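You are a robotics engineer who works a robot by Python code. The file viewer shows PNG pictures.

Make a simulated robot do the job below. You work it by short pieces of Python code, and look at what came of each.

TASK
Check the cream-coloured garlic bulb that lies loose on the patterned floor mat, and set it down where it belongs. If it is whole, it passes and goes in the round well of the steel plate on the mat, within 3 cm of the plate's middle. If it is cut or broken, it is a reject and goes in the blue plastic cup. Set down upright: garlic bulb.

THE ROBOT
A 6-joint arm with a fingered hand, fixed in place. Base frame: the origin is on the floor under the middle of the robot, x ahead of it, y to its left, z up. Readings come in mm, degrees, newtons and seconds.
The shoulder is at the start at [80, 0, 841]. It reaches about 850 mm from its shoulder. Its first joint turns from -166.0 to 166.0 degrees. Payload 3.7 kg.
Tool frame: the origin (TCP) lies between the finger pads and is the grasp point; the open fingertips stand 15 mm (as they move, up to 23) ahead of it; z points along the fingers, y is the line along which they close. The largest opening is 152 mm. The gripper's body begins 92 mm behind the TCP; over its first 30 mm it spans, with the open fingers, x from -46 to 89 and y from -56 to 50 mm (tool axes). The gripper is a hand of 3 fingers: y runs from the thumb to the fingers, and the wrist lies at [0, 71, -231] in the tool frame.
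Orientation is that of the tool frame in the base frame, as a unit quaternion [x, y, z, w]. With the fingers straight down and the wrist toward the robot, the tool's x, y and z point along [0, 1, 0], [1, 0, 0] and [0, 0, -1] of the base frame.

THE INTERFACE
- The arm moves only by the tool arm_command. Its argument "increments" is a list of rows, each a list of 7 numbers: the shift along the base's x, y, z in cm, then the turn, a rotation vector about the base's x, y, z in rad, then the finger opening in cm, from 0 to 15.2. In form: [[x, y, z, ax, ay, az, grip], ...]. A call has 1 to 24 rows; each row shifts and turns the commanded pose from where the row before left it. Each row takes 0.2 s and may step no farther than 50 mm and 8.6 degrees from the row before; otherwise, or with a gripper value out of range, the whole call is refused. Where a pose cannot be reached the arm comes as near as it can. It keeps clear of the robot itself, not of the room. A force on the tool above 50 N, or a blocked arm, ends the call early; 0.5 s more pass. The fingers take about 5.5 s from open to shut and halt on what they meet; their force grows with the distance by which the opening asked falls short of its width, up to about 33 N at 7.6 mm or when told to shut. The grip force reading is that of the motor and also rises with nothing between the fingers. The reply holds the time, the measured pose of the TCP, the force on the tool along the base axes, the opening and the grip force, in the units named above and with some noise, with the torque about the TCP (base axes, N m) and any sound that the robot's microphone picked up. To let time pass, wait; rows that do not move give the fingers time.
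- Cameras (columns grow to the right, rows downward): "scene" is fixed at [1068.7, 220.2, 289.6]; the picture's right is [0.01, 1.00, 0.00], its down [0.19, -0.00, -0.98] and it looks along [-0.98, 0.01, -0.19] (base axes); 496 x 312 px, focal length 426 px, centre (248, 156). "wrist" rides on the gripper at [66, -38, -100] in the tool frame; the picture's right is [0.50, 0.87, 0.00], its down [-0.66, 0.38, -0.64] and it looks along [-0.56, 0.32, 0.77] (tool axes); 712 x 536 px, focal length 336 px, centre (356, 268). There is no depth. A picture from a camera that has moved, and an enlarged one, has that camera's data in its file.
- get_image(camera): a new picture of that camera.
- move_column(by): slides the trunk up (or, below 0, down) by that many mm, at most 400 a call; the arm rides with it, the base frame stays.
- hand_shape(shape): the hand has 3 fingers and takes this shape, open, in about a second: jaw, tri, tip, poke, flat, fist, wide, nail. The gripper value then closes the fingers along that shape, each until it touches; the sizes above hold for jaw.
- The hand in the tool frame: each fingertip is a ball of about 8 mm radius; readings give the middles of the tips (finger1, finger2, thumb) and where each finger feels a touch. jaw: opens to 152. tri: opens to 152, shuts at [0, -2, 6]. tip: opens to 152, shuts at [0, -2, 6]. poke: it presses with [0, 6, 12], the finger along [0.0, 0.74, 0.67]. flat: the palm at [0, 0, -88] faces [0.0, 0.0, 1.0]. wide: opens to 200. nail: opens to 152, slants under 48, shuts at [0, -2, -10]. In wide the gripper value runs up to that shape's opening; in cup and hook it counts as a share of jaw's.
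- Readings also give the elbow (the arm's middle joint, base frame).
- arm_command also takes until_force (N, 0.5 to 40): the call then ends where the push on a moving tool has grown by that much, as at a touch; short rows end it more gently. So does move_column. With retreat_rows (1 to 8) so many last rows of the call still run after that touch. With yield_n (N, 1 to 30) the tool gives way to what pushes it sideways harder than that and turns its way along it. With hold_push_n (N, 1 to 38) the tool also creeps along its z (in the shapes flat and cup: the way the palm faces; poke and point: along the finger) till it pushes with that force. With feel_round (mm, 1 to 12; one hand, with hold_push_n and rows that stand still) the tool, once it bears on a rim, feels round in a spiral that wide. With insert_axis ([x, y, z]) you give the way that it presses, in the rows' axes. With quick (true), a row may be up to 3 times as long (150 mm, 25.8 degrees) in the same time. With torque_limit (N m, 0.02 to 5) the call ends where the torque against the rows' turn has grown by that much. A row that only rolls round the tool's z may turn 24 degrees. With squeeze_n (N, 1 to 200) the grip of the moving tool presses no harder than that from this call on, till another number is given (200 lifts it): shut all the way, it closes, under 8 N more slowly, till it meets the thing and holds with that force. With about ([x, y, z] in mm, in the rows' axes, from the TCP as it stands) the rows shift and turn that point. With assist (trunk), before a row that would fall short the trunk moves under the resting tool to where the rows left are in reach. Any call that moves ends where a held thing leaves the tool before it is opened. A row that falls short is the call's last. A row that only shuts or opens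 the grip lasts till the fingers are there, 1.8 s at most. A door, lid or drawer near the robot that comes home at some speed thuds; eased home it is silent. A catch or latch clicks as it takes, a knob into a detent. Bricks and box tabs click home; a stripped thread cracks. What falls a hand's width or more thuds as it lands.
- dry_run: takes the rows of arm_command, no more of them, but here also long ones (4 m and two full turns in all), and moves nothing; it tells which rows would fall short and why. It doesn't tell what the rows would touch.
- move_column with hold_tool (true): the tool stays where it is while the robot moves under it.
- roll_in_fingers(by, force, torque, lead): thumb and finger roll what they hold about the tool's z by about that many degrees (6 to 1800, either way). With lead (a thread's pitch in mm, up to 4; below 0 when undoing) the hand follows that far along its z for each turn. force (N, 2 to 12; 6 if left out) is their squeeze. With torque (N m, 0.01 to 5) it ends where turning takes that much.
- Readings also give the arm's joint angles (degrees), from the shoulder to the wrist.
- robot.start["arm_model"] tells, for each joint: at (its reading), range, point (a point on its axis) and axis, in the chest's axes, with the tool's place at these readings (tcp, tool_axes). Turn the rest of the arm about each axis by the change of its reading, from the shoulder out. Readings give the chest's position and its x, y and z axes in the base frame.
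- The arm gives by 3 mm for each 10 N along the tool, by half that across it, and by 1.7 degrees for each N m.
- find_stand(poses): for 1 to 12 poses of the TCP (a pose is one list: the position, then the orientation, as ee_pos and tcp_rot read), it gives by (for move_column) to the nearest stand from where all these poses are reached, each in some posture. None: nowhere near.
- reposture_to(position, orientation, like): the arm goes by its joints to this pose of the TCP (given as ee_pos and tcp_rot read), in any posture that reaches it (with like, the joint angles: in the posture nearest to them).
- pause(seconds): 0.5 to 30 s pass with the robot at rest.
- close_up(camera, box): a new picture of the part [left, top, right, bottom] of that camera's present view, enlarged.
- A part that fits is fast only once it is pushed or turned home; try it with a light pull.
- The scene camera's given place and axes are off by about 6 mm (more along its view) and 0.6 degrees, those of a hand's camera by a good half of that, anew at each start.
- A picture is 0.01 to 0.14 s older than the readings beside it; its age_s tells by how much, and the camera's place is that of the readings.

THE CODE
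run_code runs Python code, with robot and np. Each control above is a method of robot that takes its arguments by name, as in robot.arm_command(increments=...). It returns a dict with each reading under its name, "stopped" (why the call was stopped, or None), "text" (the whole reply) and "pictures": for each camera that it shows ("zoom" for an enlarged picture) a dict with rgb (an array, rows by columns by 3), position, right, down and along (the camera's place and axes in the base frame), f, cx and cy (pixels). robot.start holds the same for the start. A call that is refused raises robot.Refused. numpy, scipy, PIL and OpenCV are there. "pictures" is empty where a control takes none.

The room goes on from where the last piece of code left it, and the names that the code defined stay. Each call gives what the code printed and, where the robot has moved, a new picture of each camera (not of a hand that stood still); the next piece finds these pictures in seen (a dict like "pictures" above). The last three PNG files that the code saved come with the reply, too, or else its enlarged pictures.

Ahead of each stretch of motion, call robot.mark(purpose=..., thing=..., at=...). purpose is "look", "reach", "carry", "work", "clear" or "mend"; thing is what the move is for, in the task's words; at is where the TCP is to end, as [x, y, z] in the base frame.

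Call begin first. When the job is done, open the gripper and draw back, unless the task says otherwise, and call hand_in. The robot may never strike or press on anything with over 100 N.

Request:
begin()

```text
The code runs in /workdir/runs/start0.
t: 0.0
ee_pos: [255.4, 263.1, 230.9]
tcp_rot: [0.706, 0.708, 0.0, 0.0]
wrist_force: [0.3, 0.0, 0.1]
torque: [0.06, -0.03, 0.0]
width: 152.0
grasp_force: 0.0
shape: jaw
fingertips: [[73.4, 41.8, 6.0], [-73.3, 42.3, 5.9], [-0.1, -84.1, 6.3]]
joint angles: [-46.9, 11.3, 0.0, 75.0, 30.6, -112.9, 52.2]
elbow: [146.6, 72.8, 513.7]
trunk travel left (down, up): [-202.0, 638.0]
chest position: [0.7, 0.1, 841.5]
chest axes: [[1.0, 0.0004, 0.0], [-0.0004, 1.0, -0.0001], [0.0, 0.0001, 1.0]]
at 0 s; pictures: scene, wrist
```

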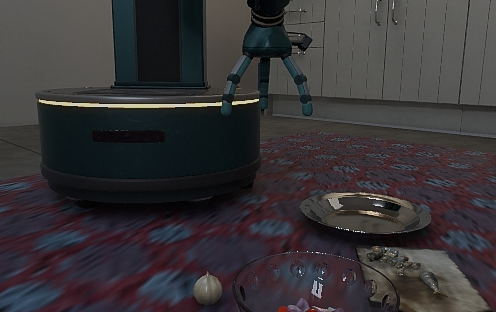

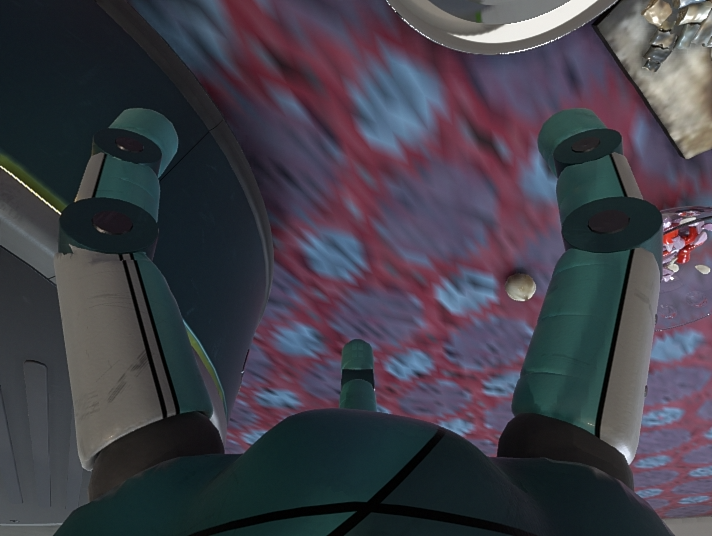

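```python
print(robot.start.keys())
for k,v in robot.start['pictures'].items():
    print(k,{a:(b if a!='rgb' else b.shape) for a,b in v.items()})
print(robot.start['arm_model'])
from PIL import Image
def sv(r,name):
    p=r['pictures']; p=p[list(p)[0]]
    Image.fromarray(p['rgb']).save(name); return p
z1=sv(robot.close_up(camera='scene',box=[172,258,248,312]),'z1.png')
z2=sv(robot.close_up(camera='wrist',box=[470,250,570,325]),'z2.png')
z3=sv(robot.close_up(camera='scene',box=[280,170,460,290]),'z3.png')
print({a:(b if a!='rgb' else b.shape) for a,b in z1.items()})
```

```text
dict_keys(['stopped', 'text', 't', 'ee_pos', 'tcp_rot', 'wrist_force', 'torque', 'width', 'grasp_force', 'shape', 'fingertips', 'joint angles', 'elbow', 'trunk travel left (down, up)', 'chest position', 'chest axes', 'pictures', 'arm_model'])
scene {'position': array([1068.7,  220.2,  289.6]), 'right': array([0.0131, 0.9999, 0.    ]), 'down': array([ 0.192 , -0.0025, -0.9814]), 'along': array([-0.9813,  0.0128, -0.1921]), 'f': 425.9, 'cx': 248.0, 'cy': 156.0, 'age_s': 0.043, 'rgb': (312, 496, 3)}
wrist {'position': array([216.8, 328. , 332.1]), 'right': array([0.8656, 0.5007, 0.0012]), 'down': array([ 0.3823, -0.6627,  0.644 ]), 'along': array([ 0.3233, -0.557 , -0.7651]), 'f': 336.1, 'cx': 356.0, 'cy': 268.0, 'age_s': 0.049, 'rgb': (536, 712, 3)}
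{'at': [-46.87, 11.27, 0.0, 74.98, 30.56, -112.87, 52.18], 'range': [[-164.0, 164.0], [-66.0, 124.0], [0.0, 0.0], [2.0, 147.0], [-164.0, 164.0], [-115.0, 55.0], [-172.0, 172.0]], 'point': [[80.0, -0.1, 98.3], [80.0, -0.1, 0.1], [93.7, 14.6, -100.4], [149.1, 73.7, -327.8], [204.7, 133.1, -368.3], [326.1, 262.6, -379.9], [281.1, 262.6, -433.5]], 'axis': [[0.0, 0.0001, -1.0], [0.7297, -0.6837, -0.0001], [0.0, 0.0, 0.0], [0.7297, -0.6837, -0.0001], [0.6823, 0.7282, -0.0653], [0.6056, -0.6129, -0.5075], [-0.6425, -0.0004, -0.7663]], 'slides': [False, False, False, False, False, False, False], 'tcp': [255.5, 262.6, -610.5], 'tool_axes': [[-0.0006, 1.0, -0.0001], [1.0, 0.0006, 0.0004], [0.0004, -0.0001, -1.0]]}
{'position': array([1068.7,  220.2,  289.6]), 'right': array([0.0131, 0.9999, 0.    ]), 'down': array([ 0.192 , -0.0025, -0.9814]), 'along': array([-0.9813,  0.0128, -0.1921]), 'f': 2460.8, 'cx': 467.6, 'cy': -589.3, 'age_s': 0.043, 'rgb': (312, 496, 3)}
at 0 s; pictures: z1.png, z2.png, z3.png
```

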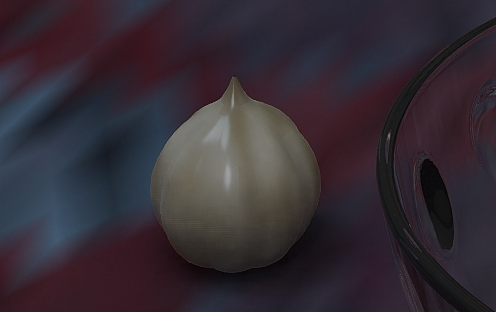

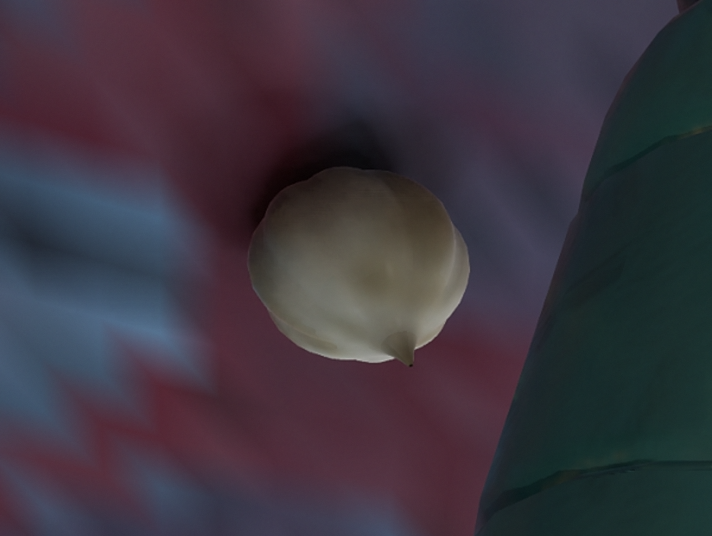

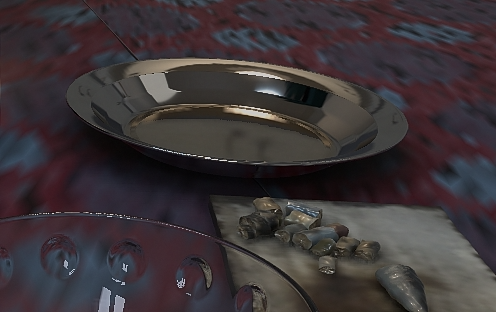

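```python
def ray(p,u,v):
    d=p['along']+p['right']*(u-p['cx'])/p['f']+p['down']*(v-p['cy'])/p['f']
    return p['position'],d/np.linalg.norm(d)
def onz(p,u,v,z):
    o,d=ray(p,u,v); return o+d*(z-o[2])/d[2]
def tri(*rs):
    A=np.zeros((3,3));b=np.zeros(3)
    for o,d in rs:
        M=np.eye(3)-np.outer(d,d);A+=M;b+=M@o
    x=np.linalg.solve(A,b)
    return x,[np.linalg.norm(np.cross(x-o,d)) for o,d in rs]
def proj(p,X):
    d=np.array(X)-p['position'];z=d@p['along']
    return np.array([p['cx']+p['f']*(d@p['right'])/z,p['cy']+p['f']*(d@p['down'])/z]).T
print('tip',tri(ray(z1,234.5,77),ray(z2,411,365)))
c,e=tri(ray(z1,236,186),ray(z2,359,264));print('ctr',c,e)
print('dia',170/z1['f']*((c-z1['position'])@z1['along']),205/z2['f']*((c-z2['position'])@z2['along']))
S=robot.start['pictures']['scene'];W=robot.start['pictures']['wrist']
for z in (0,15,25,35):
    print(z,[onz(z3,*q,z).round() for q in [(66,98),(408,128),(220,59),(260,165)]])
z4=sv(robot.close_up(camera='scene',box=[220,230,420,312]),'z4.png')
z5=sv(robot.close_up(camera='wrist',box=[370,0,712,200]),'z5.png')
Image.fromarray(np.clip(S['rgb'].astype(float)*1.8,0,255).astype(np.uint8)).resize((1488,936),Image.LANCZOS).save('s.png')
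```

```text
tip (array([554.82064836, 174.19133523,  36.95511309]), [np.float64(0.43542604259001344), np.float64(0.4354260425899921)])
ctr [555.6690932  174.21399927  10.80479365] [np.float64(0.3330934308521493), np.float64(0.333093430852138)]
dia 38.4382633368019 37.77904865323328
0 [array([179., 345.,   0.]), array([257., 600.,   0.]), array([ 62., 507.,   0.]), array([332., 462.,   0.])]
15 [array([225., 339.,  15.]), array([299., 581.,  15.]), array([114., 492.,  15.]), array([370., 450.,  15.])]
25 [array([256., 335.,  25.]), array([327., 567.,  25.]), array([149., 482.,  25.]), array([396., 441.,  25.])]
35 [array([286., 330.,  35.]), array([355., 554.,  35.]), array([184., 472.,  35.]), array([421., 433.,  35.])]
at 0 s; pictures: z4.png, z5.png, s.png
```

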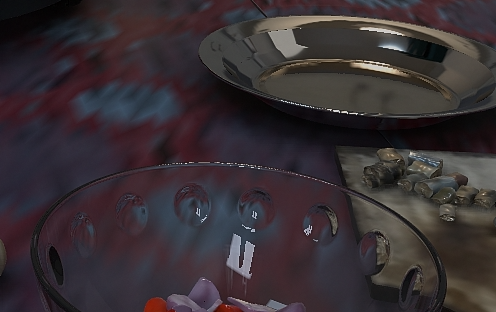

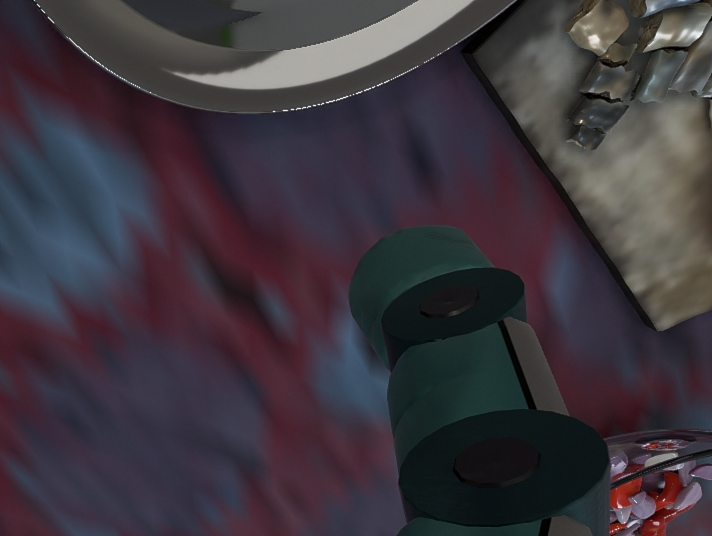

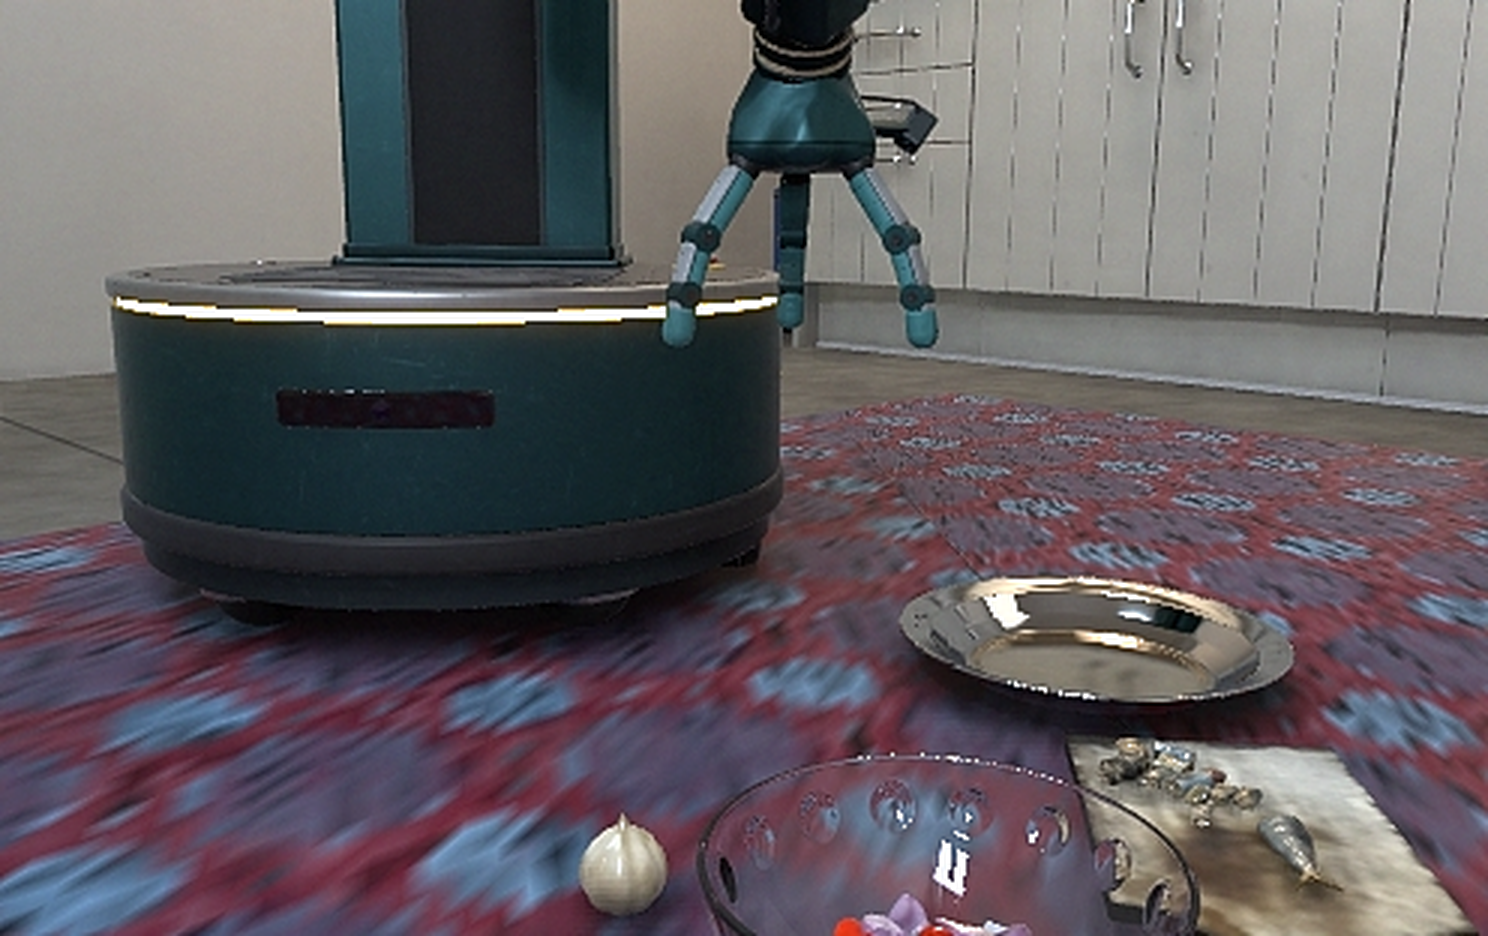

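```python
from scipy.spatial.transform import Rotation as R
from scipy.optimize import least_squares
R0=R.from_quat(robot.start['tcp_rot']);P0=np.array(robot.start['ee_pos'])
for t in robot.start['fingertips']:
    X=P0+R0.apply(t);print(X.round(1),proj(S,X).round(1),proj(W,X).round(1))
def fitcirc(obs,x0):
    def res(x):
        return [np.linalg.norm(onz(p,u,v,x[2])[:2]-x[:2])-x[3] for p,u,v in obs]
    s=least_squares(res,x0);return s.x.round(1),s.fun.round(1)
obs=[(z3,*q) for q in [(66,98),(408,128),(220,59),(260,165),(130,61.5),(330,76),(120,141),(350,159)]]+[(z5,*q) for q in [(35,0),(90,75),(160,104),(250,113),(350,98),(440,62),(520,0)]]
print('plate',fitcirc(obs,[300,450,30,115]))
z6=sv(robot.close_up(camera='wrist',box=[572,195,712,345]),'z6.png')
z7=sv(robot.close_up(camera='scene',box=[205,50,330,128]),'z7.png')
for t in robot.start['fingertips']:
    X=P0+R0.apply(t);print(proj(z7,X).round(1))
Rd=R.from_matrix(np.array([[0,1,0],[1,0,0],[0,0,-1]]).T)
for yaw in (-60,0,30,50,90,120,150):
    q=(R.from_euler('z',yaw,degrees=True)*Rd).as_quat().tolist()
    r=robot.find_stand(poses=[[555,174,20]+q,[555,174,130]+q,[310,450,25]+q,[310,450,150]+q])
    print(yaw,r['text'])
```

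```text
[297.  336.6 224.9] [306.7 109.1] [595.8 124.3]
[297.9 189.9 225. ] [225.6 109.2] [357.7 365.2]
[171.3 262.8 224.6] [262.7 104.2] [122.5 127.6]
plate (array([267.6, 455.1,  24. , 126. ]), array([-5. ,  1. , -0.9,  0.3,  0.2,  0.2, -1.3, -0.1, -0.1,  4.8,  2.5,
        0. , -0.2,  0.6, -2.1]))
[403.5 235.7]
[ 81.8 236. ]
[228.9 216.5]
-60 by: None
0 by: None
30 by: None
50 by: None
90 by: None
120 by: None
150 by: None
at 0 s; pictures: scene, wrist, z6.png, z7.png
```

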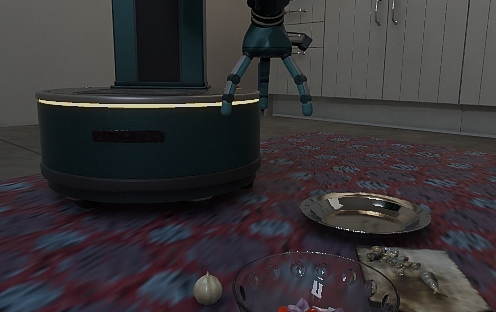

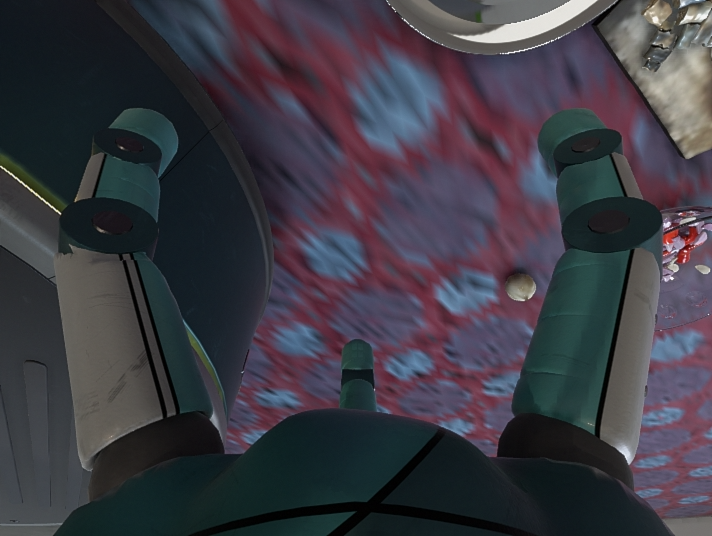

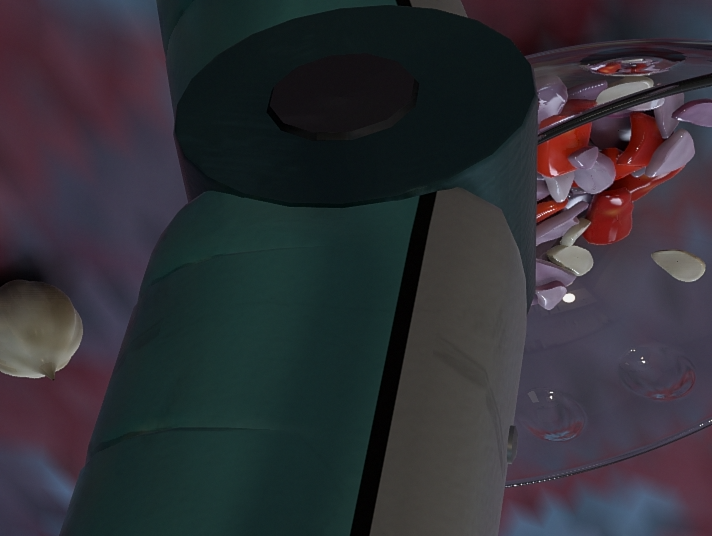

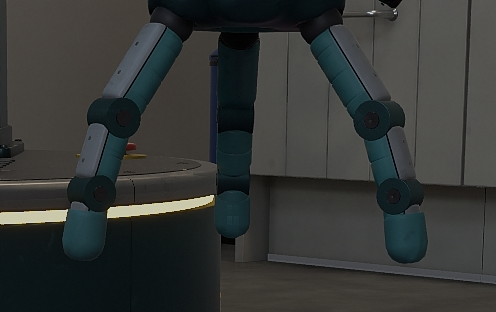

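```python
M=robot.start['arm_model']
at=np.array(M['at']);rng=np.array(M['range']);pts=np.array(M['point']);axs=np.array(M['axis'])
def fk(q,h=841.5,full=False):
    Rr=np.eye(3);t=np.zeros(3);js=[]
    for i in range(7):
        js.append(Rr@pts[i]+t+[0.7,0,h])
        if i==2: continue
        Ri=R.from_rotvec(axs[i]*np.radians(q[i]-at[i])).as_matrix()
        t=t+Rr@(pts[i]-Ri@pts[i]);Rr=Rr@Ri
    p=Rr@np.array(M['tcp'])+t+[0.7,0,h];T=Rr@np.array(M['tool_axes']).T
    return (p,T,js) if full else (p,T)
idx=[0,1,3,4,5,6]
def ik(p,Rt,q0,h=841.5):
    def res(x):
        q=np.zeros(7);q[idx]=x;pp,T=fk(q,h)
        return np.r_[pp-p,300*R.from_matrix(T@Rt.as_matrix().T).as_rotvec()]
    s=least_squares(res,np.clip(np.array(q0)[idx],rng[idx,0]+.01,rng[idx,1]-.01),bounds=(rng[idx,0],rng[idx,1]))
    q=np.zeros(7);q[idx]=s.x;return q,np.linalg.norm(s.fun)
def Y(yaw): return R.from_euler('z',yaw,degrees=True)*Rd
for yaw in (-150,-120,-90,-60,-30,0,30,60,90,120,150,180):
    q=Y(yaw).as_quat().tolist()
    print(yaw,[robot.find_stand(poses=[p+q])['text'] for p in ([555,174,22],[555,174,130],[275,455,25],[275,455,130])])
    for h in (841.5,740,650):
        o=[ik(np.array(p),Y(yaw),at,h) for p in ([555,174,22],[275,455,25])]
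        print('   ',h,[(a.round().tolist(),round(b,1)) for a,b in o])
```

```text
-150 ['by: None', 'by: -200.0', 'by: None', 'by: -200.0']
    841.5 [([-19.0, 29.0, 0.0, 13.0, 101.0, -6.0, 71.0], np.float64(122.2)), ([-71.0, 29.0, 0.0, 13.0, 103.0, 23.0, 110.0], np.float64(120.3))]
    740 [([-19.0, 35.0, 0.0, 13.0, 46.0, -10.0, 126.0], np.float64(44.5)), ([-72.0, 36.0, 0.0, 13.0, 119.0, 28.0, 93.0], np.float64(44.2))]
    650 [([-19.0, 30.0, 0.0, 41.0, 14.0, -32.0, 159.0], np.float64(0.0)), ([-73.0, 48.0, 0.0, 2.0, 123.0, 32.0, 87.0], np.float64(11.6))]
-120 ['by: None', 'by: -200.0', 'by: -200.0', 'by: -200.0']
    841.5 [([-16.0, 30.0, 0.0, 13.0, 75.0, -24.0, 70.0], np.float64(129.5)), ([-68.0, 29.0, 0.0, 14.0, 71.0, 5.0, 115.0], np.float64(113.7))]
    740 [([-15.0, 36.0, 0.0, 13.0, 61.0, -30.0, 85.0], np.float64(54.2)), ([-68.0, 35.0, 0.0, 14.0, 143.0, 8.0, 43.0], np.float64(35.4))]
    650 [([-14.0, 37.0, 0.0, 27.0, 43.0, -42.0, 108.0], np.float64(0.0)), ([-63.0, 28.0, 0.0, 42.0, 10.0, -30.0, 172.0], np.float64(40.9))]
-90 ['by: None', 'by: -200.0', 'by: None', 'by: -200.0']
    841.5 [([-14.0, 31.0, 0.0, 13.0, 59.0, -41.0, 58.0], np.float64(143.3)), ([-64.0, 29.0, 0.0, 13.0, 86.0, -15.0, 74.0], np.float64(116.2))]
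    740 [([-13.0, 38.0, 0.0, 13.0, 53.0, -48.0, 67.0], np.float64(71.8)), ([-64.0, 35.0, 0.0, 13.0, 60.0, -18.0, 100.0], np.float64(38.8))]
    650 [([-13.0, 44.0, 0.0, 13.0, 48.0, -57.0, 75.0], np.float64(17.4)), ([-63.0, 28.0, 0.0, 45.0, 27.0, -40.0, 137.0], np.float64(0.0))]
-60 ['by: None', 'by: None', 'by: None', 'by: -200.0']
    841.5 [([-14.0, 33.0, 0.0, 13.0, 44.0, -55.0, 45.0], np.float64(159.3)), ([-61.0, 30.0, 0.0, 13.0, 68.0, -32.0, 65.0], np.float64(126.9))]
    740 [([-13.0, 39.0, 0.0, 13.0, 41.0, -64.0, 50.0], np.float64(91.7)), ([-61.0, 36.0, 0.0, 13.0, 58.0, -39.0, 77.0], np.float64(52.9))]
    650 [([-13.0, 46.0, 0.0, 13.0, 39.0, -73.0, 56.0], np.float64(40.6)), ([-60.0, 37.0, 0.0, 27.0, 45.0, -52.0, 95.0], np.float64(0.0))]
-30 ['by: None', 'by: None', 'by: None', 'by: -200.0']
    841.5 [([-16.0, 34.0, 0.0, 13.0, 28.0, -65.0, 29.0], np.float64(173.4)), ([-61.0, 32.0, 0.0, 13.0, 53.0, -48.0, 52.0], np.float64(142.3))]
    740 [([-15.0, 41.0, 0.0, 13.0, 27.0, -75.0, 33.0], np.float64(108.7)), ([-60.0, 38.0, 0.0, 13.0, 48.0, -56.0, 60.0], np.float64(72.3))]
    650 [([-15.0, 47.0, 0.0, 13.0, 27.0, -85.0, 36.0], np.float64(60.1)), ([-59.0, 45.0, 0.0, 13.0, 45.0, -65.0, 67.0], np.float64(19.4))]
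0 ['by: None', 'by: None', 'by: None', 'by: None']
    841.5 [([-18.0, 35.0, 0.0, 13.0, 12.0, -71.0, 12.0], np.float64(182.1)), ([-61.0, 33.0, 0.0, 13.0, 37.0, -60.0, 38.0], np.float64(157.9))]
    740 [([-18.0, 42.0, 0.0, 13.0, 11.0, -82.0, 14.0], np.float64(119.2)), ([-61.0, 40.0, 0.0, 13.0, 35.0, -70.0, 43.0], np.float64(91.6))]
    650 [([-18.0, 48.0, 0.0, 13.0, 11.0, -92.0, 15.0], np.float64(71.9)), ([-60.0, 47.0, 0.0, 13.0, 34.0, -80.0, 48.0], np.float64(41.6))]
30 ['by: None', 'by: None', 'by: None', 'by: None']
    841.5 [([-21.0, 35.0, 0.0, 13.0, -6.0, -72.0, -6.0], np.float64(183.5)), ([-63.0, 35.0, 0.0, 13.0, 21.0, -69.0, 22.0], np.float64(170.0))]
    740 [([-21.0, 42.0, 0.0, 13.0, -6.0, -83.0, -7.0], np.float64(120.8)), ([-63.0, 41.0, 0.0, 13.0, 20.0, -79.0, 24.0], np.float64(106.1))]
    650 [([-21.0, 48.0, 0.0, 13.0, -6.0, -93.0, -7.0], np.float64(73.7)), ([-63.0, 48.0, 0.0, 13.0, 20.0, -90.0, 27.0], np.float64(58.2))]
60 ['by: None', 'by: None', 'by: None', 'by: None']
    841.5 [([-24.0, 35.0, 0.0, 13.0, -23.0, -68.0, -23.0], np.float64(177.1)), ([-66.0, 35.0, 0.0, 13.0, 4.0, -73.0, 4.0], np.float64(175.6))]
    740 [([-24.0, 41.0, 0.0, 13.0, -22.0, -78.0, -26.0], np.float64(113.2)), ([-66.0, 42.0, 0.0, 13.0, 4.0, -83.0, 5.0], np.float64(112.8))]
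    650 [([-25.0, 48.0, 0.0, 13.0, -22.0, -88.0, -29.0], np.float64(65.2)), ([-66.0, 48.0, 0.0, 13.0, 4.0, -94.0, 5.0], np.float64(65.8))]
90 ['by: None', 'by: None', 'by: None', 'by: None']
    841.5 [([-26.0, 34.0, 0.0, 13.0, -39.0, -59.0, -40.0], np.float64(164.6)), ([-69.0, 35.0, 0.0, 13.0, -13.0, -71.0, -14.0], np.float64(173.5))]
    740 [([-26.0, 40.0, 0.0, 13.0, -37.0, -68.0, -45.0], np.float64(98.1)), ([-69.0, 41.0, 0.0, 13.0, -13.0, -82.0, -15.0], np.float64(110.3))]
    650 [([-27.0, 47.0, 0.0, 13.0, -35.0, -78.0, -50.0], np.float64(48.0)), ([-70.0, 48.0, 0.0, 13.0, -13.0, -93.0, -17.0], np.float64(62.9))]
120 ['by: None', 'by: -200.0', 'by: None', 'by: None']
    841.5 [([-26.0, 32.0, 0.0, 13.0, -54.0, -46.0, -54.0], np.float64(148.8)), ([-72.0, 34.0, 0.0, 13.0, -30.0, -65.0, -31.0], np.float64(164.2))]
    740 [([-27.0, 38.0, 0.0, 13.0, -49.0, -54.0, -61.0], np.float64(78.7)), ([-72.0, 40.0, 0.0, 13.0, -29.0, -75.0, -35.0], np.float64(99.1))]
    650 [([-28.0, 45.0, 0.0, 13.0, -45.0, -63.0, -69.0], np.float64(25.5)), ([-73.0, 47.0, 0.0, 13.0, -28.0, -85.0, -39.0], np.float64(50.2))]
150 ['by: None', 'by: -200.0', 'by: None', 'by: None']
    841.5 [([-25.0, 30.0, 0.0, 13.0, -70.0, -30.0, -66.0], np.float64(133.7)), ([-73.0, 33.0, 0.0, 13.0, -46.0, -54.0, -46.0], np.float64(149.7))]
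    740 [([-26.0, 36.0, 0.0, 13.0, -59.0, -36.0, -78.0], np.float64(59.6)), ([-74.0, 39.0, 0.0, 13.0, -42.0, -63.0, -52.0], np.float64(81.5))]
    650 [([-27.0, 43.0, 0.0, 13.0, -50.0, -44.0, -90.0], np.float64(2.8)), ([-75.0, 46.0, 0.0, 13.0, -40.0, -72.0, -58.0], np.float64(30.1))]
180 ['by: None', 'by: -200.0', 'by: None', 'by: -200.0']
    841.5 [([-22.0, 29.0, 0.0, 13.0, -88.0, -13.0, -74.0], np.float64(123.8)), ([-73.0, 31.0, 0.0, 13.0, -61.0, -40.0, -59.0], np.float64(133.6))]
    740 [([-23.0, 35.0, 0.0, 13.0, -59.0, -16.0, -104.0], np.float64(46.6)), ([-74.0, 37.0, 0.0, 13.0, -54.0, -47.0, -69.0], np.float64(61.5))]
    650 [([-23.0, 31.0, 0.0, 39.0, -26.0, -35.0, -140.0], np.float64(0.0)), ([-75.0, 44.0, 0.0, 13.0, -48.0, -56.0, -78.0], np.float64(6.6))]
at 0 s; pictures: scene, wrist
```

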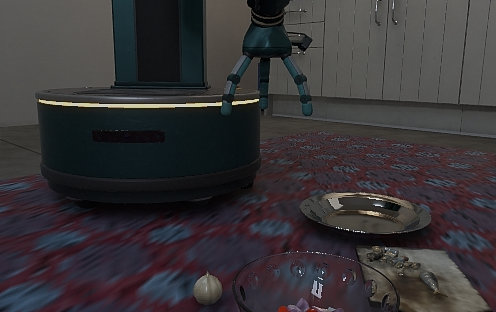

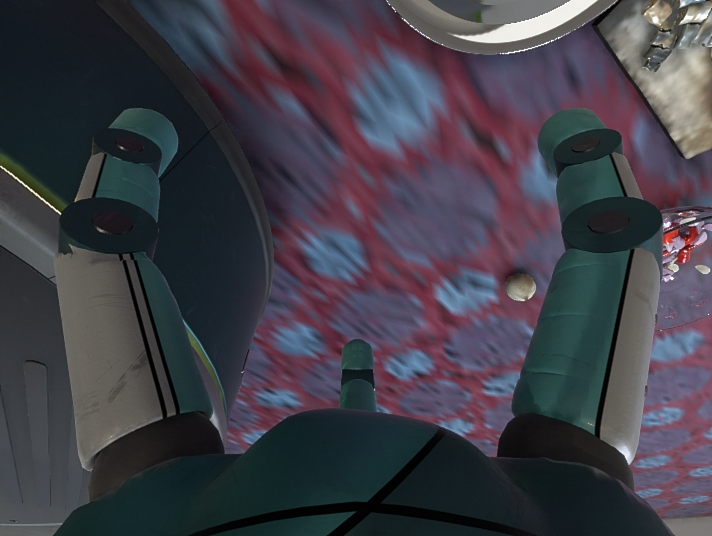

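```python
for yaw in (160,170,180,190,200,210,225):
    q=Y(yaw).as_quat().tolist()
    print(yaw,[(z,robot.find_stand(poses=[[555,174,z]+q])['text'][4:]) for z in (15,22,30,40,60,90)])
for yaw in (200,210,225,240,255):
    q=Y(yaw).as_quat().tolist()
    print('pl',yaw,[(z,robot.find_stand(poses=[[275,455,z]+q])['text'][4:]) for z in (15,22,30,40,60,90)])
for s in (1,-1):
    print(s,robot.dry_run(increments=[[15,-4.5,4,0,0,s*np.pi/2,10],[15,-4.4,4,0,0,s*np.pi/2,7]])['text'])
    print(s,robot.dry_run(increments=[[15,-4.5,4,0,0,s*np.pi/2,10],[15,-4.4,4,0,0,s*np.pi/2,7],[0,0,-9,0,0,0,7],[0,0,-20,0,0,0,7]])['text'])
    q=at.copy()
    for f in np.linspace(0,1,13):
        q,e=ik(P0+f*(np.array([555,174,310])-P0),Y(s*180*f),q);print('   ',round(f,2),q.round(),round(e,1))
    for z in (280,250,220):
        q,e=ik(np.array([555,174,z]),Y(s*180),q);print('   ',z,q.round(),round(e,1))
obs=[(z4,*q) for q in [(31,255),(45,210),(100,179),(200,163),(300,175),(380,205),(430,250),(446,290),(42,300)]]+[(z6,*q) for q in [(540,137),(620,103),(710,80),(510,485),(620,462),(710,425)]]
print('bowl',fitcirc(obs,[650,300,70,90]))
```

```text
160 [(15, 'None'), (22, 'None'), (30, 'None'), (40, 'None'), (60, '-200.0'), (90, '-200.0')]
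170 [(15, 'None'), (22, 'None'), (30, 'None'), (40, 'None'), (60, '-200.0'), (90, '-200.0')]
180 [(15, 'None'), (22, 'None'), (30, 'None'), (40, '-200.0'), (60, '-200.0'), (90, '-200.0')]
190 [(15, 'None'), (22, 'None'), (30, 'None'), (40, '-200.0'), (60, '-200.0'), (90, '-200.0')]
200 [(15, 'None'), (22, 'None'), (30, 'None'), (40, 'None'), (60, 'None'), (90, 'None')]
210 [(15, 'None'), (22, 'None'), (30, 'None'), (40, '-200.0'), (60, '-200.0'), (90, '-200.0')]
225 [(15, 'None'), (22, 'None'), (30, 'None'), (40, 'None'), (60, '-200.0'), (90, '-200.0')]
pl 200 [(15, 'None'), (22, 'None'), (30, 'None'), (40, 'None'), (60, '-200.0'), (90, '-200.0')]
pl 210 [(15, 'None'), (22, 'None'), (30, 'None'), (40, '-200.0'), (60, '-200.0'), (90, '-200.0')]
pl 225 [(15, 'None'), (22, 'None'), (30, '-200.0'), (40, '-200.0'), (60, '-200.0'), (90, '-200.0')]
pl 240 [(15, 'None'), (22, '-200.0'), (30, '-200.0'), (40, '-200.0'), (60, '-200.0'), (90, '-200.0')]
pl 255 [(15, 'None'), (22, '-200.0'), (30, '-200.0'), (40, '-200.0'), (60, '-200.0'), (90, '-200.0')]
1 would fall short: row 1, 2 (row 1: joint 5 at its end (1 is at the shoulder); short by 153.0 mm and 85.0 degrees; another posture of the arm reaches the last pose; with assist the robot looks for a place from which the rows are in reach)
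fingertips at the last pose, as now bent (base frame): [[514.0, 101.0, 305.0], [513.0, 247.0, 305.0], [639.0, 174.0, 305.0]]
1 would fall short: row 1, 2, 3, 4 (row 1: joint 5 at its end (1 is at the shoulder); short by 153.0 mm and 85.0 degrees; the last pose is in reach with the trunk moved by -200.0 mm; with assist the robot looks for a place from which the rows are in reach)
fingertips at the last pose, as now bent (base frame): [[514.0, 101.0, 15.0], [513.0, 247.0, 15.0], [639.0, 174.0, 15.0]]
    0.0 [ -47.   11.    0.   75.   31. -113.   52.] 0.0
    0.08 [ -46.   17.    0.   65.   22. -115.   35.] 17.9
    0.17 [ -45.   24.    0.   52.   11. -115.   17.] 30.0
    0.25 [ -44.   29.    0.   45.   -1. -115.   -1.] 31.0
    0.33 [ -43.   30.    0.   46.  -12. -115.  -18.] 26.6
    0.42 [ -42.   27.    0.   54.  -23. -115.  -36.] 15.8
    0.5 [ -42.   25.    0.   63.  -32. -113.  -54.] 0.0
    0.58 [ -40.   24.    0.   65.  -37. -106.  -70.] 0.0
    0.67 [-38.  23.   0.  68. -40. -96. -85.] 0.0
    0.75 [ -35.   23.    0.   71.  -39.  -86. -100.] 0.0
    0.83 [ -32.   23.    0.   72.  -36.  -76. -115.] 0.0
    0.92 [ -28.   23.    0.   73.  -28.  -67. -133.] 0.0
    1.0 [ -23.   25.    0.   71.  -17.  -60. -153.] 0.0
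    280 [ -23.   25.    0.   64.  -19.  -53. -150.] 0.0
    250 [ -23.   27.    0.   55.  -21.  -46. -147.] 0.0
    220 [ -23.   30.    0.   42.  -25.  -37. -142.] 0.0
-1 would fall short: row 2 (row 2: joint 6 at its end (1 is at the shoulder); short by 51.0 mm and 29.0 degrees; another posture of the arm reaches the last pose; with assist the robot looks for a place from which the rows are in reach)
fingertips at the last pose, as now bent (base frame): [[514.0, 101.0, 305.0], [513.0, 247.0, 305.0], [639.0, 174.0, 305.0]]
-1 would fall short: row 2, 3, 4 (row 2: joint 6 at its end (1 is at the shoulder); short by 51.0 mm and 29.0 degrees; the last pose is in reach with the trunk moved by -200.0 mm; with assist the robot looks for a place from which the rows are in reach)
fingertips at the last pose, as now bent (base frame): [[514.0, 101.0, 15.0], [513.0, 247.0, 15.0], [639.0, 174.0, 15.0]]
    0.0 [ -47.   11.    0.   75.   31. -113.   52.] 0.0
    0.08 [ -42.   11.    0.   77.   35. -109.   62.] 0.0
    0.17 [ -37.   10.    0.   79.   38. -104.   71.] 0.0
    0.25 [-33.  10.   0.  81.  39. -99.  81.] 0.0
    0.33 [-29.  10.   0.  83.  40. -93.  91.] 0.0
    0.42 [-26.  10.   0.  85.  39. -86. 101.] 0.0
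    0.5 [-25.  10.   0.  86.  37. -79. 113.] 0.0
    0.58 [-23.  11.   0.  86.  32. -72. 125.] 0.0
    0.67 [-23.  12.   0.  86.  25. -66. 139.] 0.0
    0.75 [-23.  14.   0.  84.  16. -61. 155.] 0.0
    0.83 [-23.  16.   0.  82.   5. -59. 172.] 0.0
    0.92 [-16.  20.   0.  77.   8. -56. 172.] 54.2
    1.0 [-10.  24.   0.  68.  13. -51. 172.] 109.6
    280 [-11.  26.   0.  56.  14. -42. 172.] 103.7
    250 [-14.  48.   0.   2.  19. -11. 172.] 80.6
    220 [-15.  46.   0.   2.  20.  -7. 172.] 69.8
bowl (array([645.9, 294.5,  64.4,  86.4]), array([-0.9,  0.9,  0.5,  1.3,  0.6,  0.9,  0.6,  3.5,  4.1, -1.1, -1.5,
       -3.1, -1.5, -1.2, -3. ]))
at 0 s; pictures: scene, wrist
```

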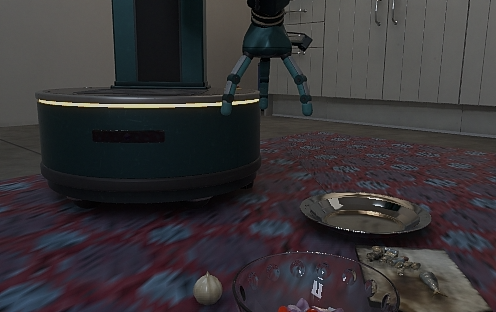

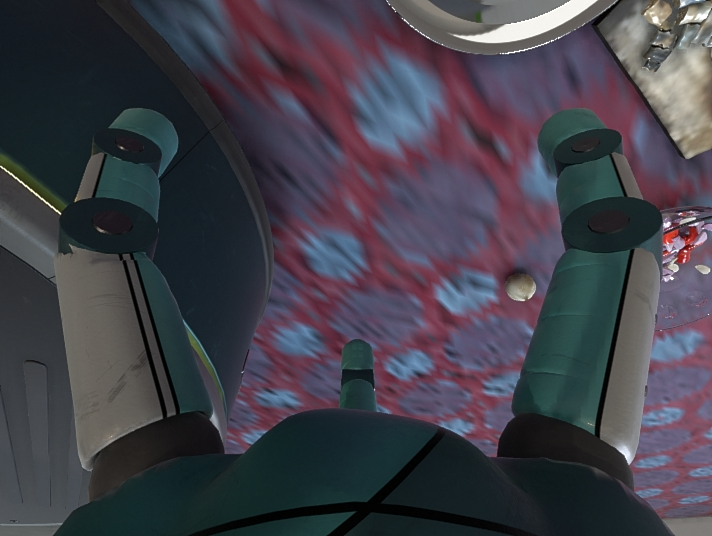

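```python
def rows_from(poses,grips,p0,r0):
    rows=[]
    for (p,r),g in zip(poses,grips):
        rows.append([*((p-p0)/10),*(r*r0.inv()).as_rotvec(),g]);p0,r0=p,r
    return [[float(x) for x in r] for r in rows]
G=np.array([555.,174.,300.]);YAW=175
w=np.ones(24);w[:2]=[.35,.7];w[-2:]=[.7,.35];fs=np.cumsum(w)/w.sum()
for tilt in (0,6,10,14):
    poses=[];q=at.copy();log=[]
    for f in fs:
        p=P0+f*(G-P0)
        az=np.arctan2(p[1],p[0]-80)
        b=np.sin(np.pi*f**0.7)
        Rt=R.from_rotvec(np.radians(tilt)*b*np.array([np.sin(az),-np.cos(az),0]))
        r=Rt*Y(YAW*f);poses.append((p,r))
        q,e=ik(p,r,q);log.append((round(q[5]),round(e)))
    rows=rows_from(poses,15.2+(7.0-15.2)*fs,P0,R0)
    print(tilt,log,max(np.degrees(np.linalg.norm(r[3:6])) for r in rows))
    try: print(robot.dry_run(increments=rows)['text'])
    except Exception as ex: print(ex)
    globals()['rows%d'%tilt]=rows
```

```text
0 [(-114, 0), (-115, 7), (-115, 19), (-115, 26), (-115, 29), (-115, 29), (-115, 28), (-115, 25), (-115, 21), (-115, 15), (-115, 6), (-113, 0), (-109, 0), (-105, 0), (-100, 0), (-95, 0), (-90, 0), (-84, 0), (-79, 0), (-74, 0), (-68, 0), (-64, 0), (-61, 0), (-59, 0)] 7.9185520361991255
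would fall short: row 2, 3, 4, 5, 6, 7, 8, 9, 10, 11, 12, 13, 14, 15, 16, 17, 18, 19, 20, 21, 22, 23 (row 2: joint 5 at its end (1 is at the shoulder); short by 6.0 mm and 3.0 degrees; another posture of the arm reaches the last pose; with assist the robot looks for a place from which the rows are in reach)
fingertips at the last pose, as now bent (base frame): [[508.0, 105.0, 293.0], [521.0, 251.0, 293.0], [640.0, 167.0, 293.0]]
6 [(-114, 0), (-115, 4), (-115, 15), (-115, 22), (-115, 27), (-115, 29), (-115, 28), (-115, 26), (-115, 20), (-115, 12), (-115, 1), (-112, 0), (-108, 0), (-104, 0), (-99, 0), (-94, 0), (-88, 0), (-83, 0), (-78, 0), (-73, 0), (-68, 0), (-63, 0), (-60, 0), (-59, 0)] 8.009050752130475
would fall short: row 2, 3, 4, 5, 6, 7, 8, 9, 10, 11, 12, 13, 14, 15, 16, 17, 18, 19, 20, 21, 22, 23 (row 2: joint 5 at its end (1 is at the shoulder); short by 4.0 mm and 2.0 degrees; another posture of the arm reaches the last pose; with assist the robot looks for a place from which the rows are in reach)
fingertips at the last pose, as now bent (base frame): [[508.0, 105.0, 293.0], [521.0, 251.0, 293.0], [640.0, 167.0, 293.0]]
10 [(-114, 0), (-115, 2), (-115, 11), (-115, 17), (-115, 22), (-115, 24), (-115, 23), (-115, 20), (-115, 14), (-115, 6), (-114, 0), (-110, 0), (-107, 0), (-102, 0), (-98, 0), (-93, 0), (-87, 0), (-82, 0), (-77, 0), (-72, 0), (-67, 0), (-63, 0), (-60, 0), (-59, 0)] 8.16745875766343
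would fall short: row 3, 4, 5, 6, 7, 8, 9, 10, 11, 12, 13, 14, 15, 16, 17, 18, 19, 20, 21, 22, 23 (row 3: joint 5 at its end (1 is at the shoulder); short by 15.0 mm and 8.0 degrees; another posture of the arm reaches the last pose; with assist the robot looks for a place from which the rows are in reach)
fingertips at the last pose, as now bent (base frame): [[508.0, 105.0, 293.0], [521.0, 251.0, 293.0], [640.0, 167.0, 293.0]]
14 [(-113, 0), (-115, 0), (-115, 6), (-115, 11), (-115, 15), (-115, 16), (-115, 15), (-115, 12), (-115, 6), (-114, 0), (-112, 0), (-109, 0), (-105, 0), (-101, 0), (-96, 0), (-91, 0), (-86, 0), (-81, 0), (-76, 0), (-71, 0), (-67, 0), (-63, 0), (-60, 0), (-59, 0)] 8.399464094685255
would fall short: row 3, 4, 5, 6, 7, 8, 9, 10, 11, 12, 13, 14, 15, 16, 17, 18 (row 3: joint 5 at its end (1 is at the shoulder); short by 10.0 mm and 5.0 degrees; another posture of the arm reaches the last pose; with assist the robot looks for a place from which the rows are in reach)
fingertips at the last pose, as now bent (base frame): [[507.0, 105.0, 293.0], [521.0, 251.0, 293.0], [640.0, 167.0, 293.0]]
at 0 s; pictures: scene, wrist
```

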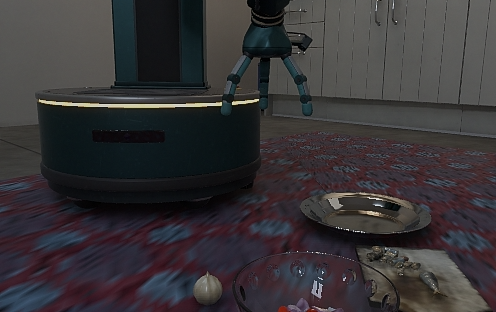

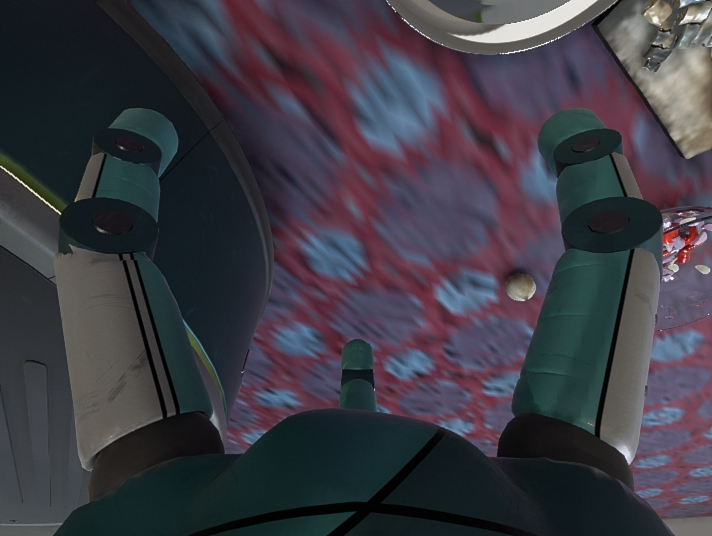

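```python
qg,e=ik(G,Y(YAW),[-23,25,0,71,-17,-60,-150]);print(qg.round(),e)
ss=np.linspace(0,1,201);Ts=[fk(at+s*(qg-at)) for s in ss]
ang=np.r_[0,np.cumsum([R.from_matrix(Ts[i+1][1]@Ts[i][1].T).magnitude() for i in range(200)])];print(np.degrees(ang[-1]))
w=np.ones(24);w[:2]=[.45,.8];w[-2:]=[.8,.45];fs=np.cumsum(w)/w.sum()
poses=[]
for f in fs:
    s=np.interp(f*ang[-1],ang,ss);p,T=fk(at+s*(qg-at));poses.append((p,R.from_matrix(T)))
    tips=p+np.array(robot.start['fingertips'])@T.T
    print(p.round(),round(np.degrees(np.arccos(min(1,-T[2,2])))),np.linalg.norm(tips[:,:2],axis=1).min().round(),tips[:,2].min().round())
rows=rows_from(poses,15.2+(7.0-15.2)*fs,P0,R0)
print(max(np.degrees(np.linalg.norm(r[3:6])) for r in rows))
print(robot.dry_run(increments=rows)['text'])
```

```text
[ -24.   26.    0.   68.  -21.  -59. -146.] 4.963203837301386e-12
198.6392389773601
[266. 270. 231.] 3 324.0 222.0
[284. 283. 231.] 9 341.0 217.0
[305. 298. 233.] 15 362.0 213.0
[325. 312. 238.] 22 382.0 210.0
[344. 324. 244.] 27 402.0 208.0
[361. 333. 250.] 32 421.0 208.0
[376. 341. 257.] 36 440.0 208.0
[389. 347. 264.] 40 457.0 209.0
[400. 350. 271.] 43 474.0 211.0
[410. 352. 276.] 45 489.0 213.0
[420. 351. 281.] 46 504.0 216.0
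[428. 348. 284.] 46 518.0 220.0
[436. 342. 287.] 45 516.0 223.0
[444. 334. 288.] 44 506.0 227.0
[452. 324. 288.] 42 496.0 231.0
[461. 312. 288.] 38 487.0 236.0
[471. 298. 287.] 35 481.0 242.0
[481. 282. 287.] 30 476.0 248.0
[493. 264. 287.] 25 476.0 255.0
[506. 245. 287.] 20 479.0 262.0
[520. 224. 289.] 14 487.0 271.0
[535. 202. 293.] 8 498.0 280.0
[548. 184. 297.] 3 510.0 289.0
[555. 174. 300.] 0 518.0 294.0
8.827357805140881
every row is in reach
fingertips at the last pose, as now bent (base frame): [[507.0, 104.0, 294.0], [520.0, 250.0, 294.0], [639.0, 166.0, 294.0]]
at 0 s; pictures: scene, wrist
```

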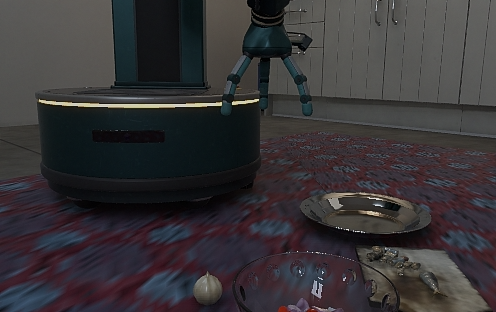

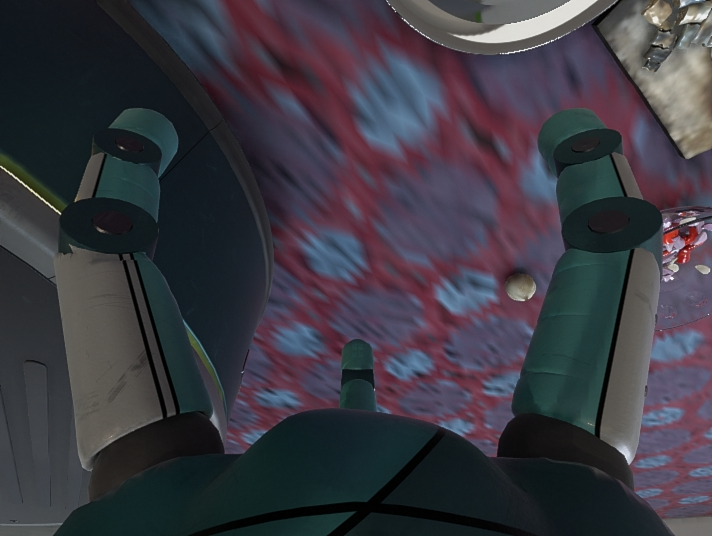

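```python
w=np.ones(24);w[:2]=[.35,.7];w[-2:]=[.7,.35];fs=np.cumsum(w)/w.sum()
def mk(tilt,azd,pw=0.6):
    poses=[]
    for f in fs:
        p=P0+f*(G-P0)
        b=np.sin(np.pi*f**pw)*min(1,(f/0.12))**0.4
        a=np.radians(azd)
        Rt=R.from_rotvec(np.radians(tilt)*b*np.array([np.sin(a),-np.cos(a),0]))
        poses.append((p,Rt*Y(YAW*f)))
    return poses
for tilt in (15,20,25):
  for azd in (50,80,110,140,-60,-30,-90):
    poses=mk(tilt,azd);q=at.copy();es=[];qs=[]
    for p,r in poses:
        q,e=ik(p,r,q);es.append(e);qs.append(q[5])
    rows=rows_from(poses,15.2+(7.0-15.2)*fs,P0,R0)
    print(tilt,azd,round(max(es),1),round(min(qs),1),round(max(np.degrees(np.linalg.norm(r[3:6])) for r in rows),2))
```

```text
15 50 11.6 -115.0 8.99
15 80 18.4 -115.0 8.99
15 110 27.1 -115.0 8.99
15 140 25.8 -115.0 8.99
15 -60 21.6 -115.0 8.99
15 -30 26.7 -115.0 8.99
15 -90 17.2 -115.0 8.99
20 50 0.0 -114.5 9.74
20 80 9.0 -115.0 9.74
20 110 24.1 -115.0 9.74
20 140 23.7 -115.0 9.74
20 -60 17.4 -115.0 9.74
20 -30 24.1 -115.0 9.74
20 -90 55.4 -115.0 9.74
25 50 0.0 -113.0 10.63
25 80 0.0 -114.8 10.63
25 110 21.0 -115.0 10.63
25 140 22.0 -115.0 10.63
25 -60 13.3 -115.0 10.63
25 -30 20.7 -115.0 10.63
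25 -90 55.4 -115.0 10.63
at 0 s; pictures: none, as the robot has not moved
```

```python
def path(f,tilt=23,azd=50,pw=0.6):
    b=np.sin(np.pi*f**pw)*min(1,(f/0.12))**0.4;a=np.radians(azd)
    return P0+f*(G-P0),R.from_rotvec(np.radians(tilt)*b*np.array([np.sin(a),-np.cos(a),0]))*Y(YAW*f)
Ts=[path(s) for s in ss]
ang=np.r_[0,np.cumsum([(Ts[i+1][1]*Ts[i][1].inv()).magnitude() for i in range(200)])]
w=np.ones(24);w[:2]=[.4,.75];w[-2:]=[.75,.4];fs=np.cumsum(w)/w.sum()
poses=[path(np.interp(f*ang[-1],ang,ss)) for f in fs]
rows=rows_from(poses,15.2+(7.0-15.2)*fs,P0,R0)
print(max(np.degrees(np.linalg.norm(r[3:6])) for r in rows))
for p,r in poses[:10]:
    tips=p+r.apply(np.array(robot.start['fingertips']));print(p.round(),np.linalg.norm(tips[:,:2],axis=1).min().round(),tips[:,2].min().round())
print(robot.dry_run(increments=rows)['text'])
```

```text
8.276500158885224
[259. 262. 232.] 313.0 223.0
[267. 260. 234.] 311.0 220.0
[278. 256. 236.] 310.0 216.0
[289. 253. 239.] 312.0 212.0
[303. 249. 242.] 317.0 210.0
[316. 245. 245.] 324.0 209.0
[330. 241. 248.] 334.0 210.0
[345. 237. 251.] 347.0 213.0
[359. 232. 255.] 363.0 217.0
[373. 228. 258.] 381.0 222.0
every row is in reach
fingertips at the last pose, as now bent (base frame): [[507.0, 105.0, 294.0], [520.0, 250.0, 294.0], [639.0, 166.0, 294.0]]
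at 0 s; pictures: scene, wrist
```

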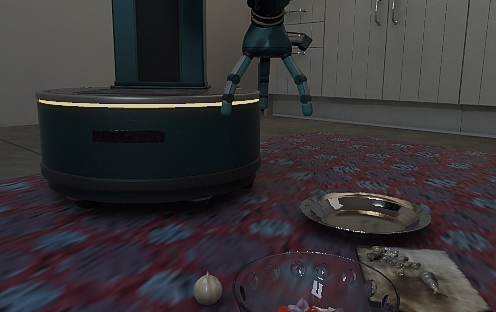

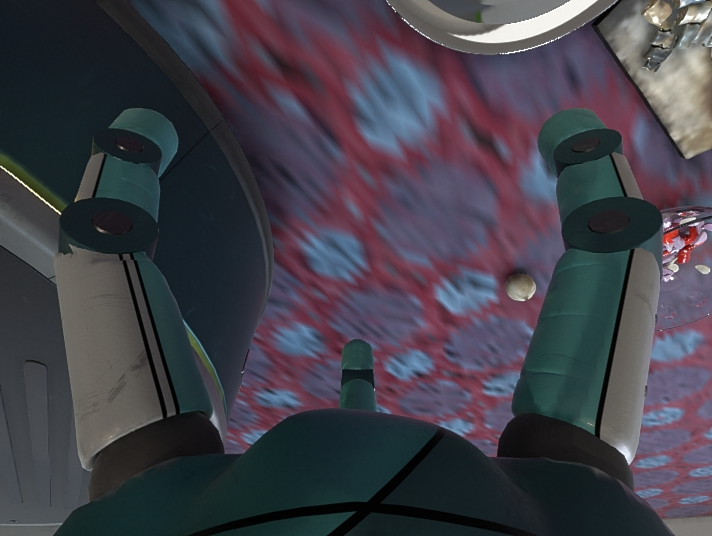

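```python
robot.mark(purpose='reach',thing='garlic bulb',at=[555,174,28])
r1=robot.arm_command(increments=rows);print(r1['text'])
```

```text
t: 5.2
ee_pos: [555.4, 173.6, 302.3]
tcp_rot: [-0.676, 0.737, 0.002, -0.001]
wrist_force: [0.2, -0.5, 0.3]
torque: [-0.02, 0.03, -0.01]
width: 71.7
grasp_force: 0.1
shape: jaw
fingertips: [[38.2, 21.9, 5.7], [-38.4, 22.1, 5.8], [0.6, -43.7, 6.2]]
joint angles: [-23.9, 25.7, 0.0, 68.1, -21.0, -59.4, -146.0]
elbow: [245.9, 73.6, 546.8]
joints allow a turn about the tool's z of: [70.0, -20.0]
trunk travel left (down, up): [-202.0, 638.0]
chest position: [0.8, 0.0, 841.5]
chest axes: [[1.0, 0.0, -0.0001], [0.0, 1.0, 0.0], [0.0001, 0.0, 1.0]]
at 5 s; pictures: scene, wrist
```

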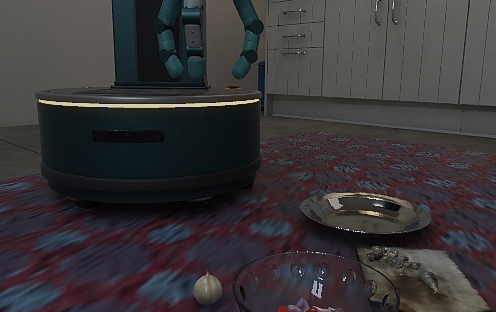

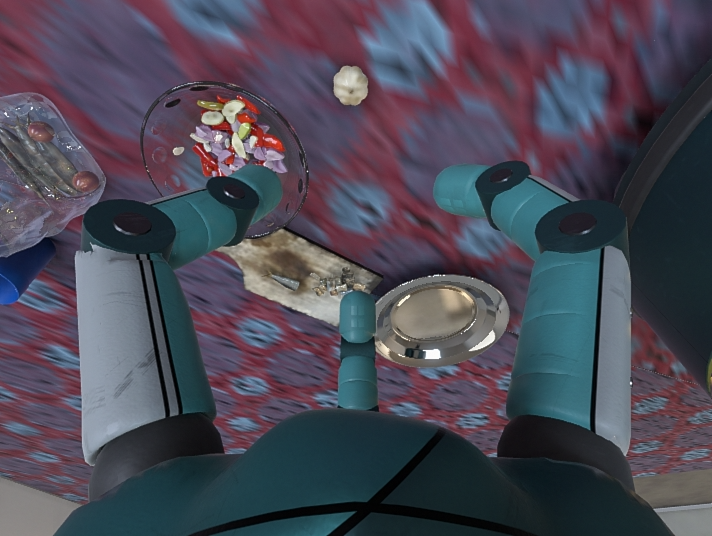

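```python
W1=seen['wrist']
a1=sv(robot.close_up(camera='wrist',box=[291,41,411,131]),'a1.png')
a2=sv(robot.close_up(camera='wrist',box=[350,255,526,387]),'a2.png')
a3=sv(robot.close_up(camera='scene',box=[140,0,290,94]),'a3.png')
print(W1['position'])
for t in r1['fingertips']:
    X=np.array(r1['ee_pos'])+R.from_quat(r1['tcp_rot']).apply(t);print(X.round(1),proj(a3,X).round(1),proj(W1,X).round(1))
```

```text
[586.5 102.9 399.3]
[530.3 137.4 296.6] [116.6 221. ] [462.1 197.2]
[536.7 213.8 296.6] [320.9 220.8] [351.3 325.4]
[598.9 169.2 295.9] [182.  220.5] [239.6 195.5]
at 5 s; pictures: a1.png, a2.png, a3.png
```

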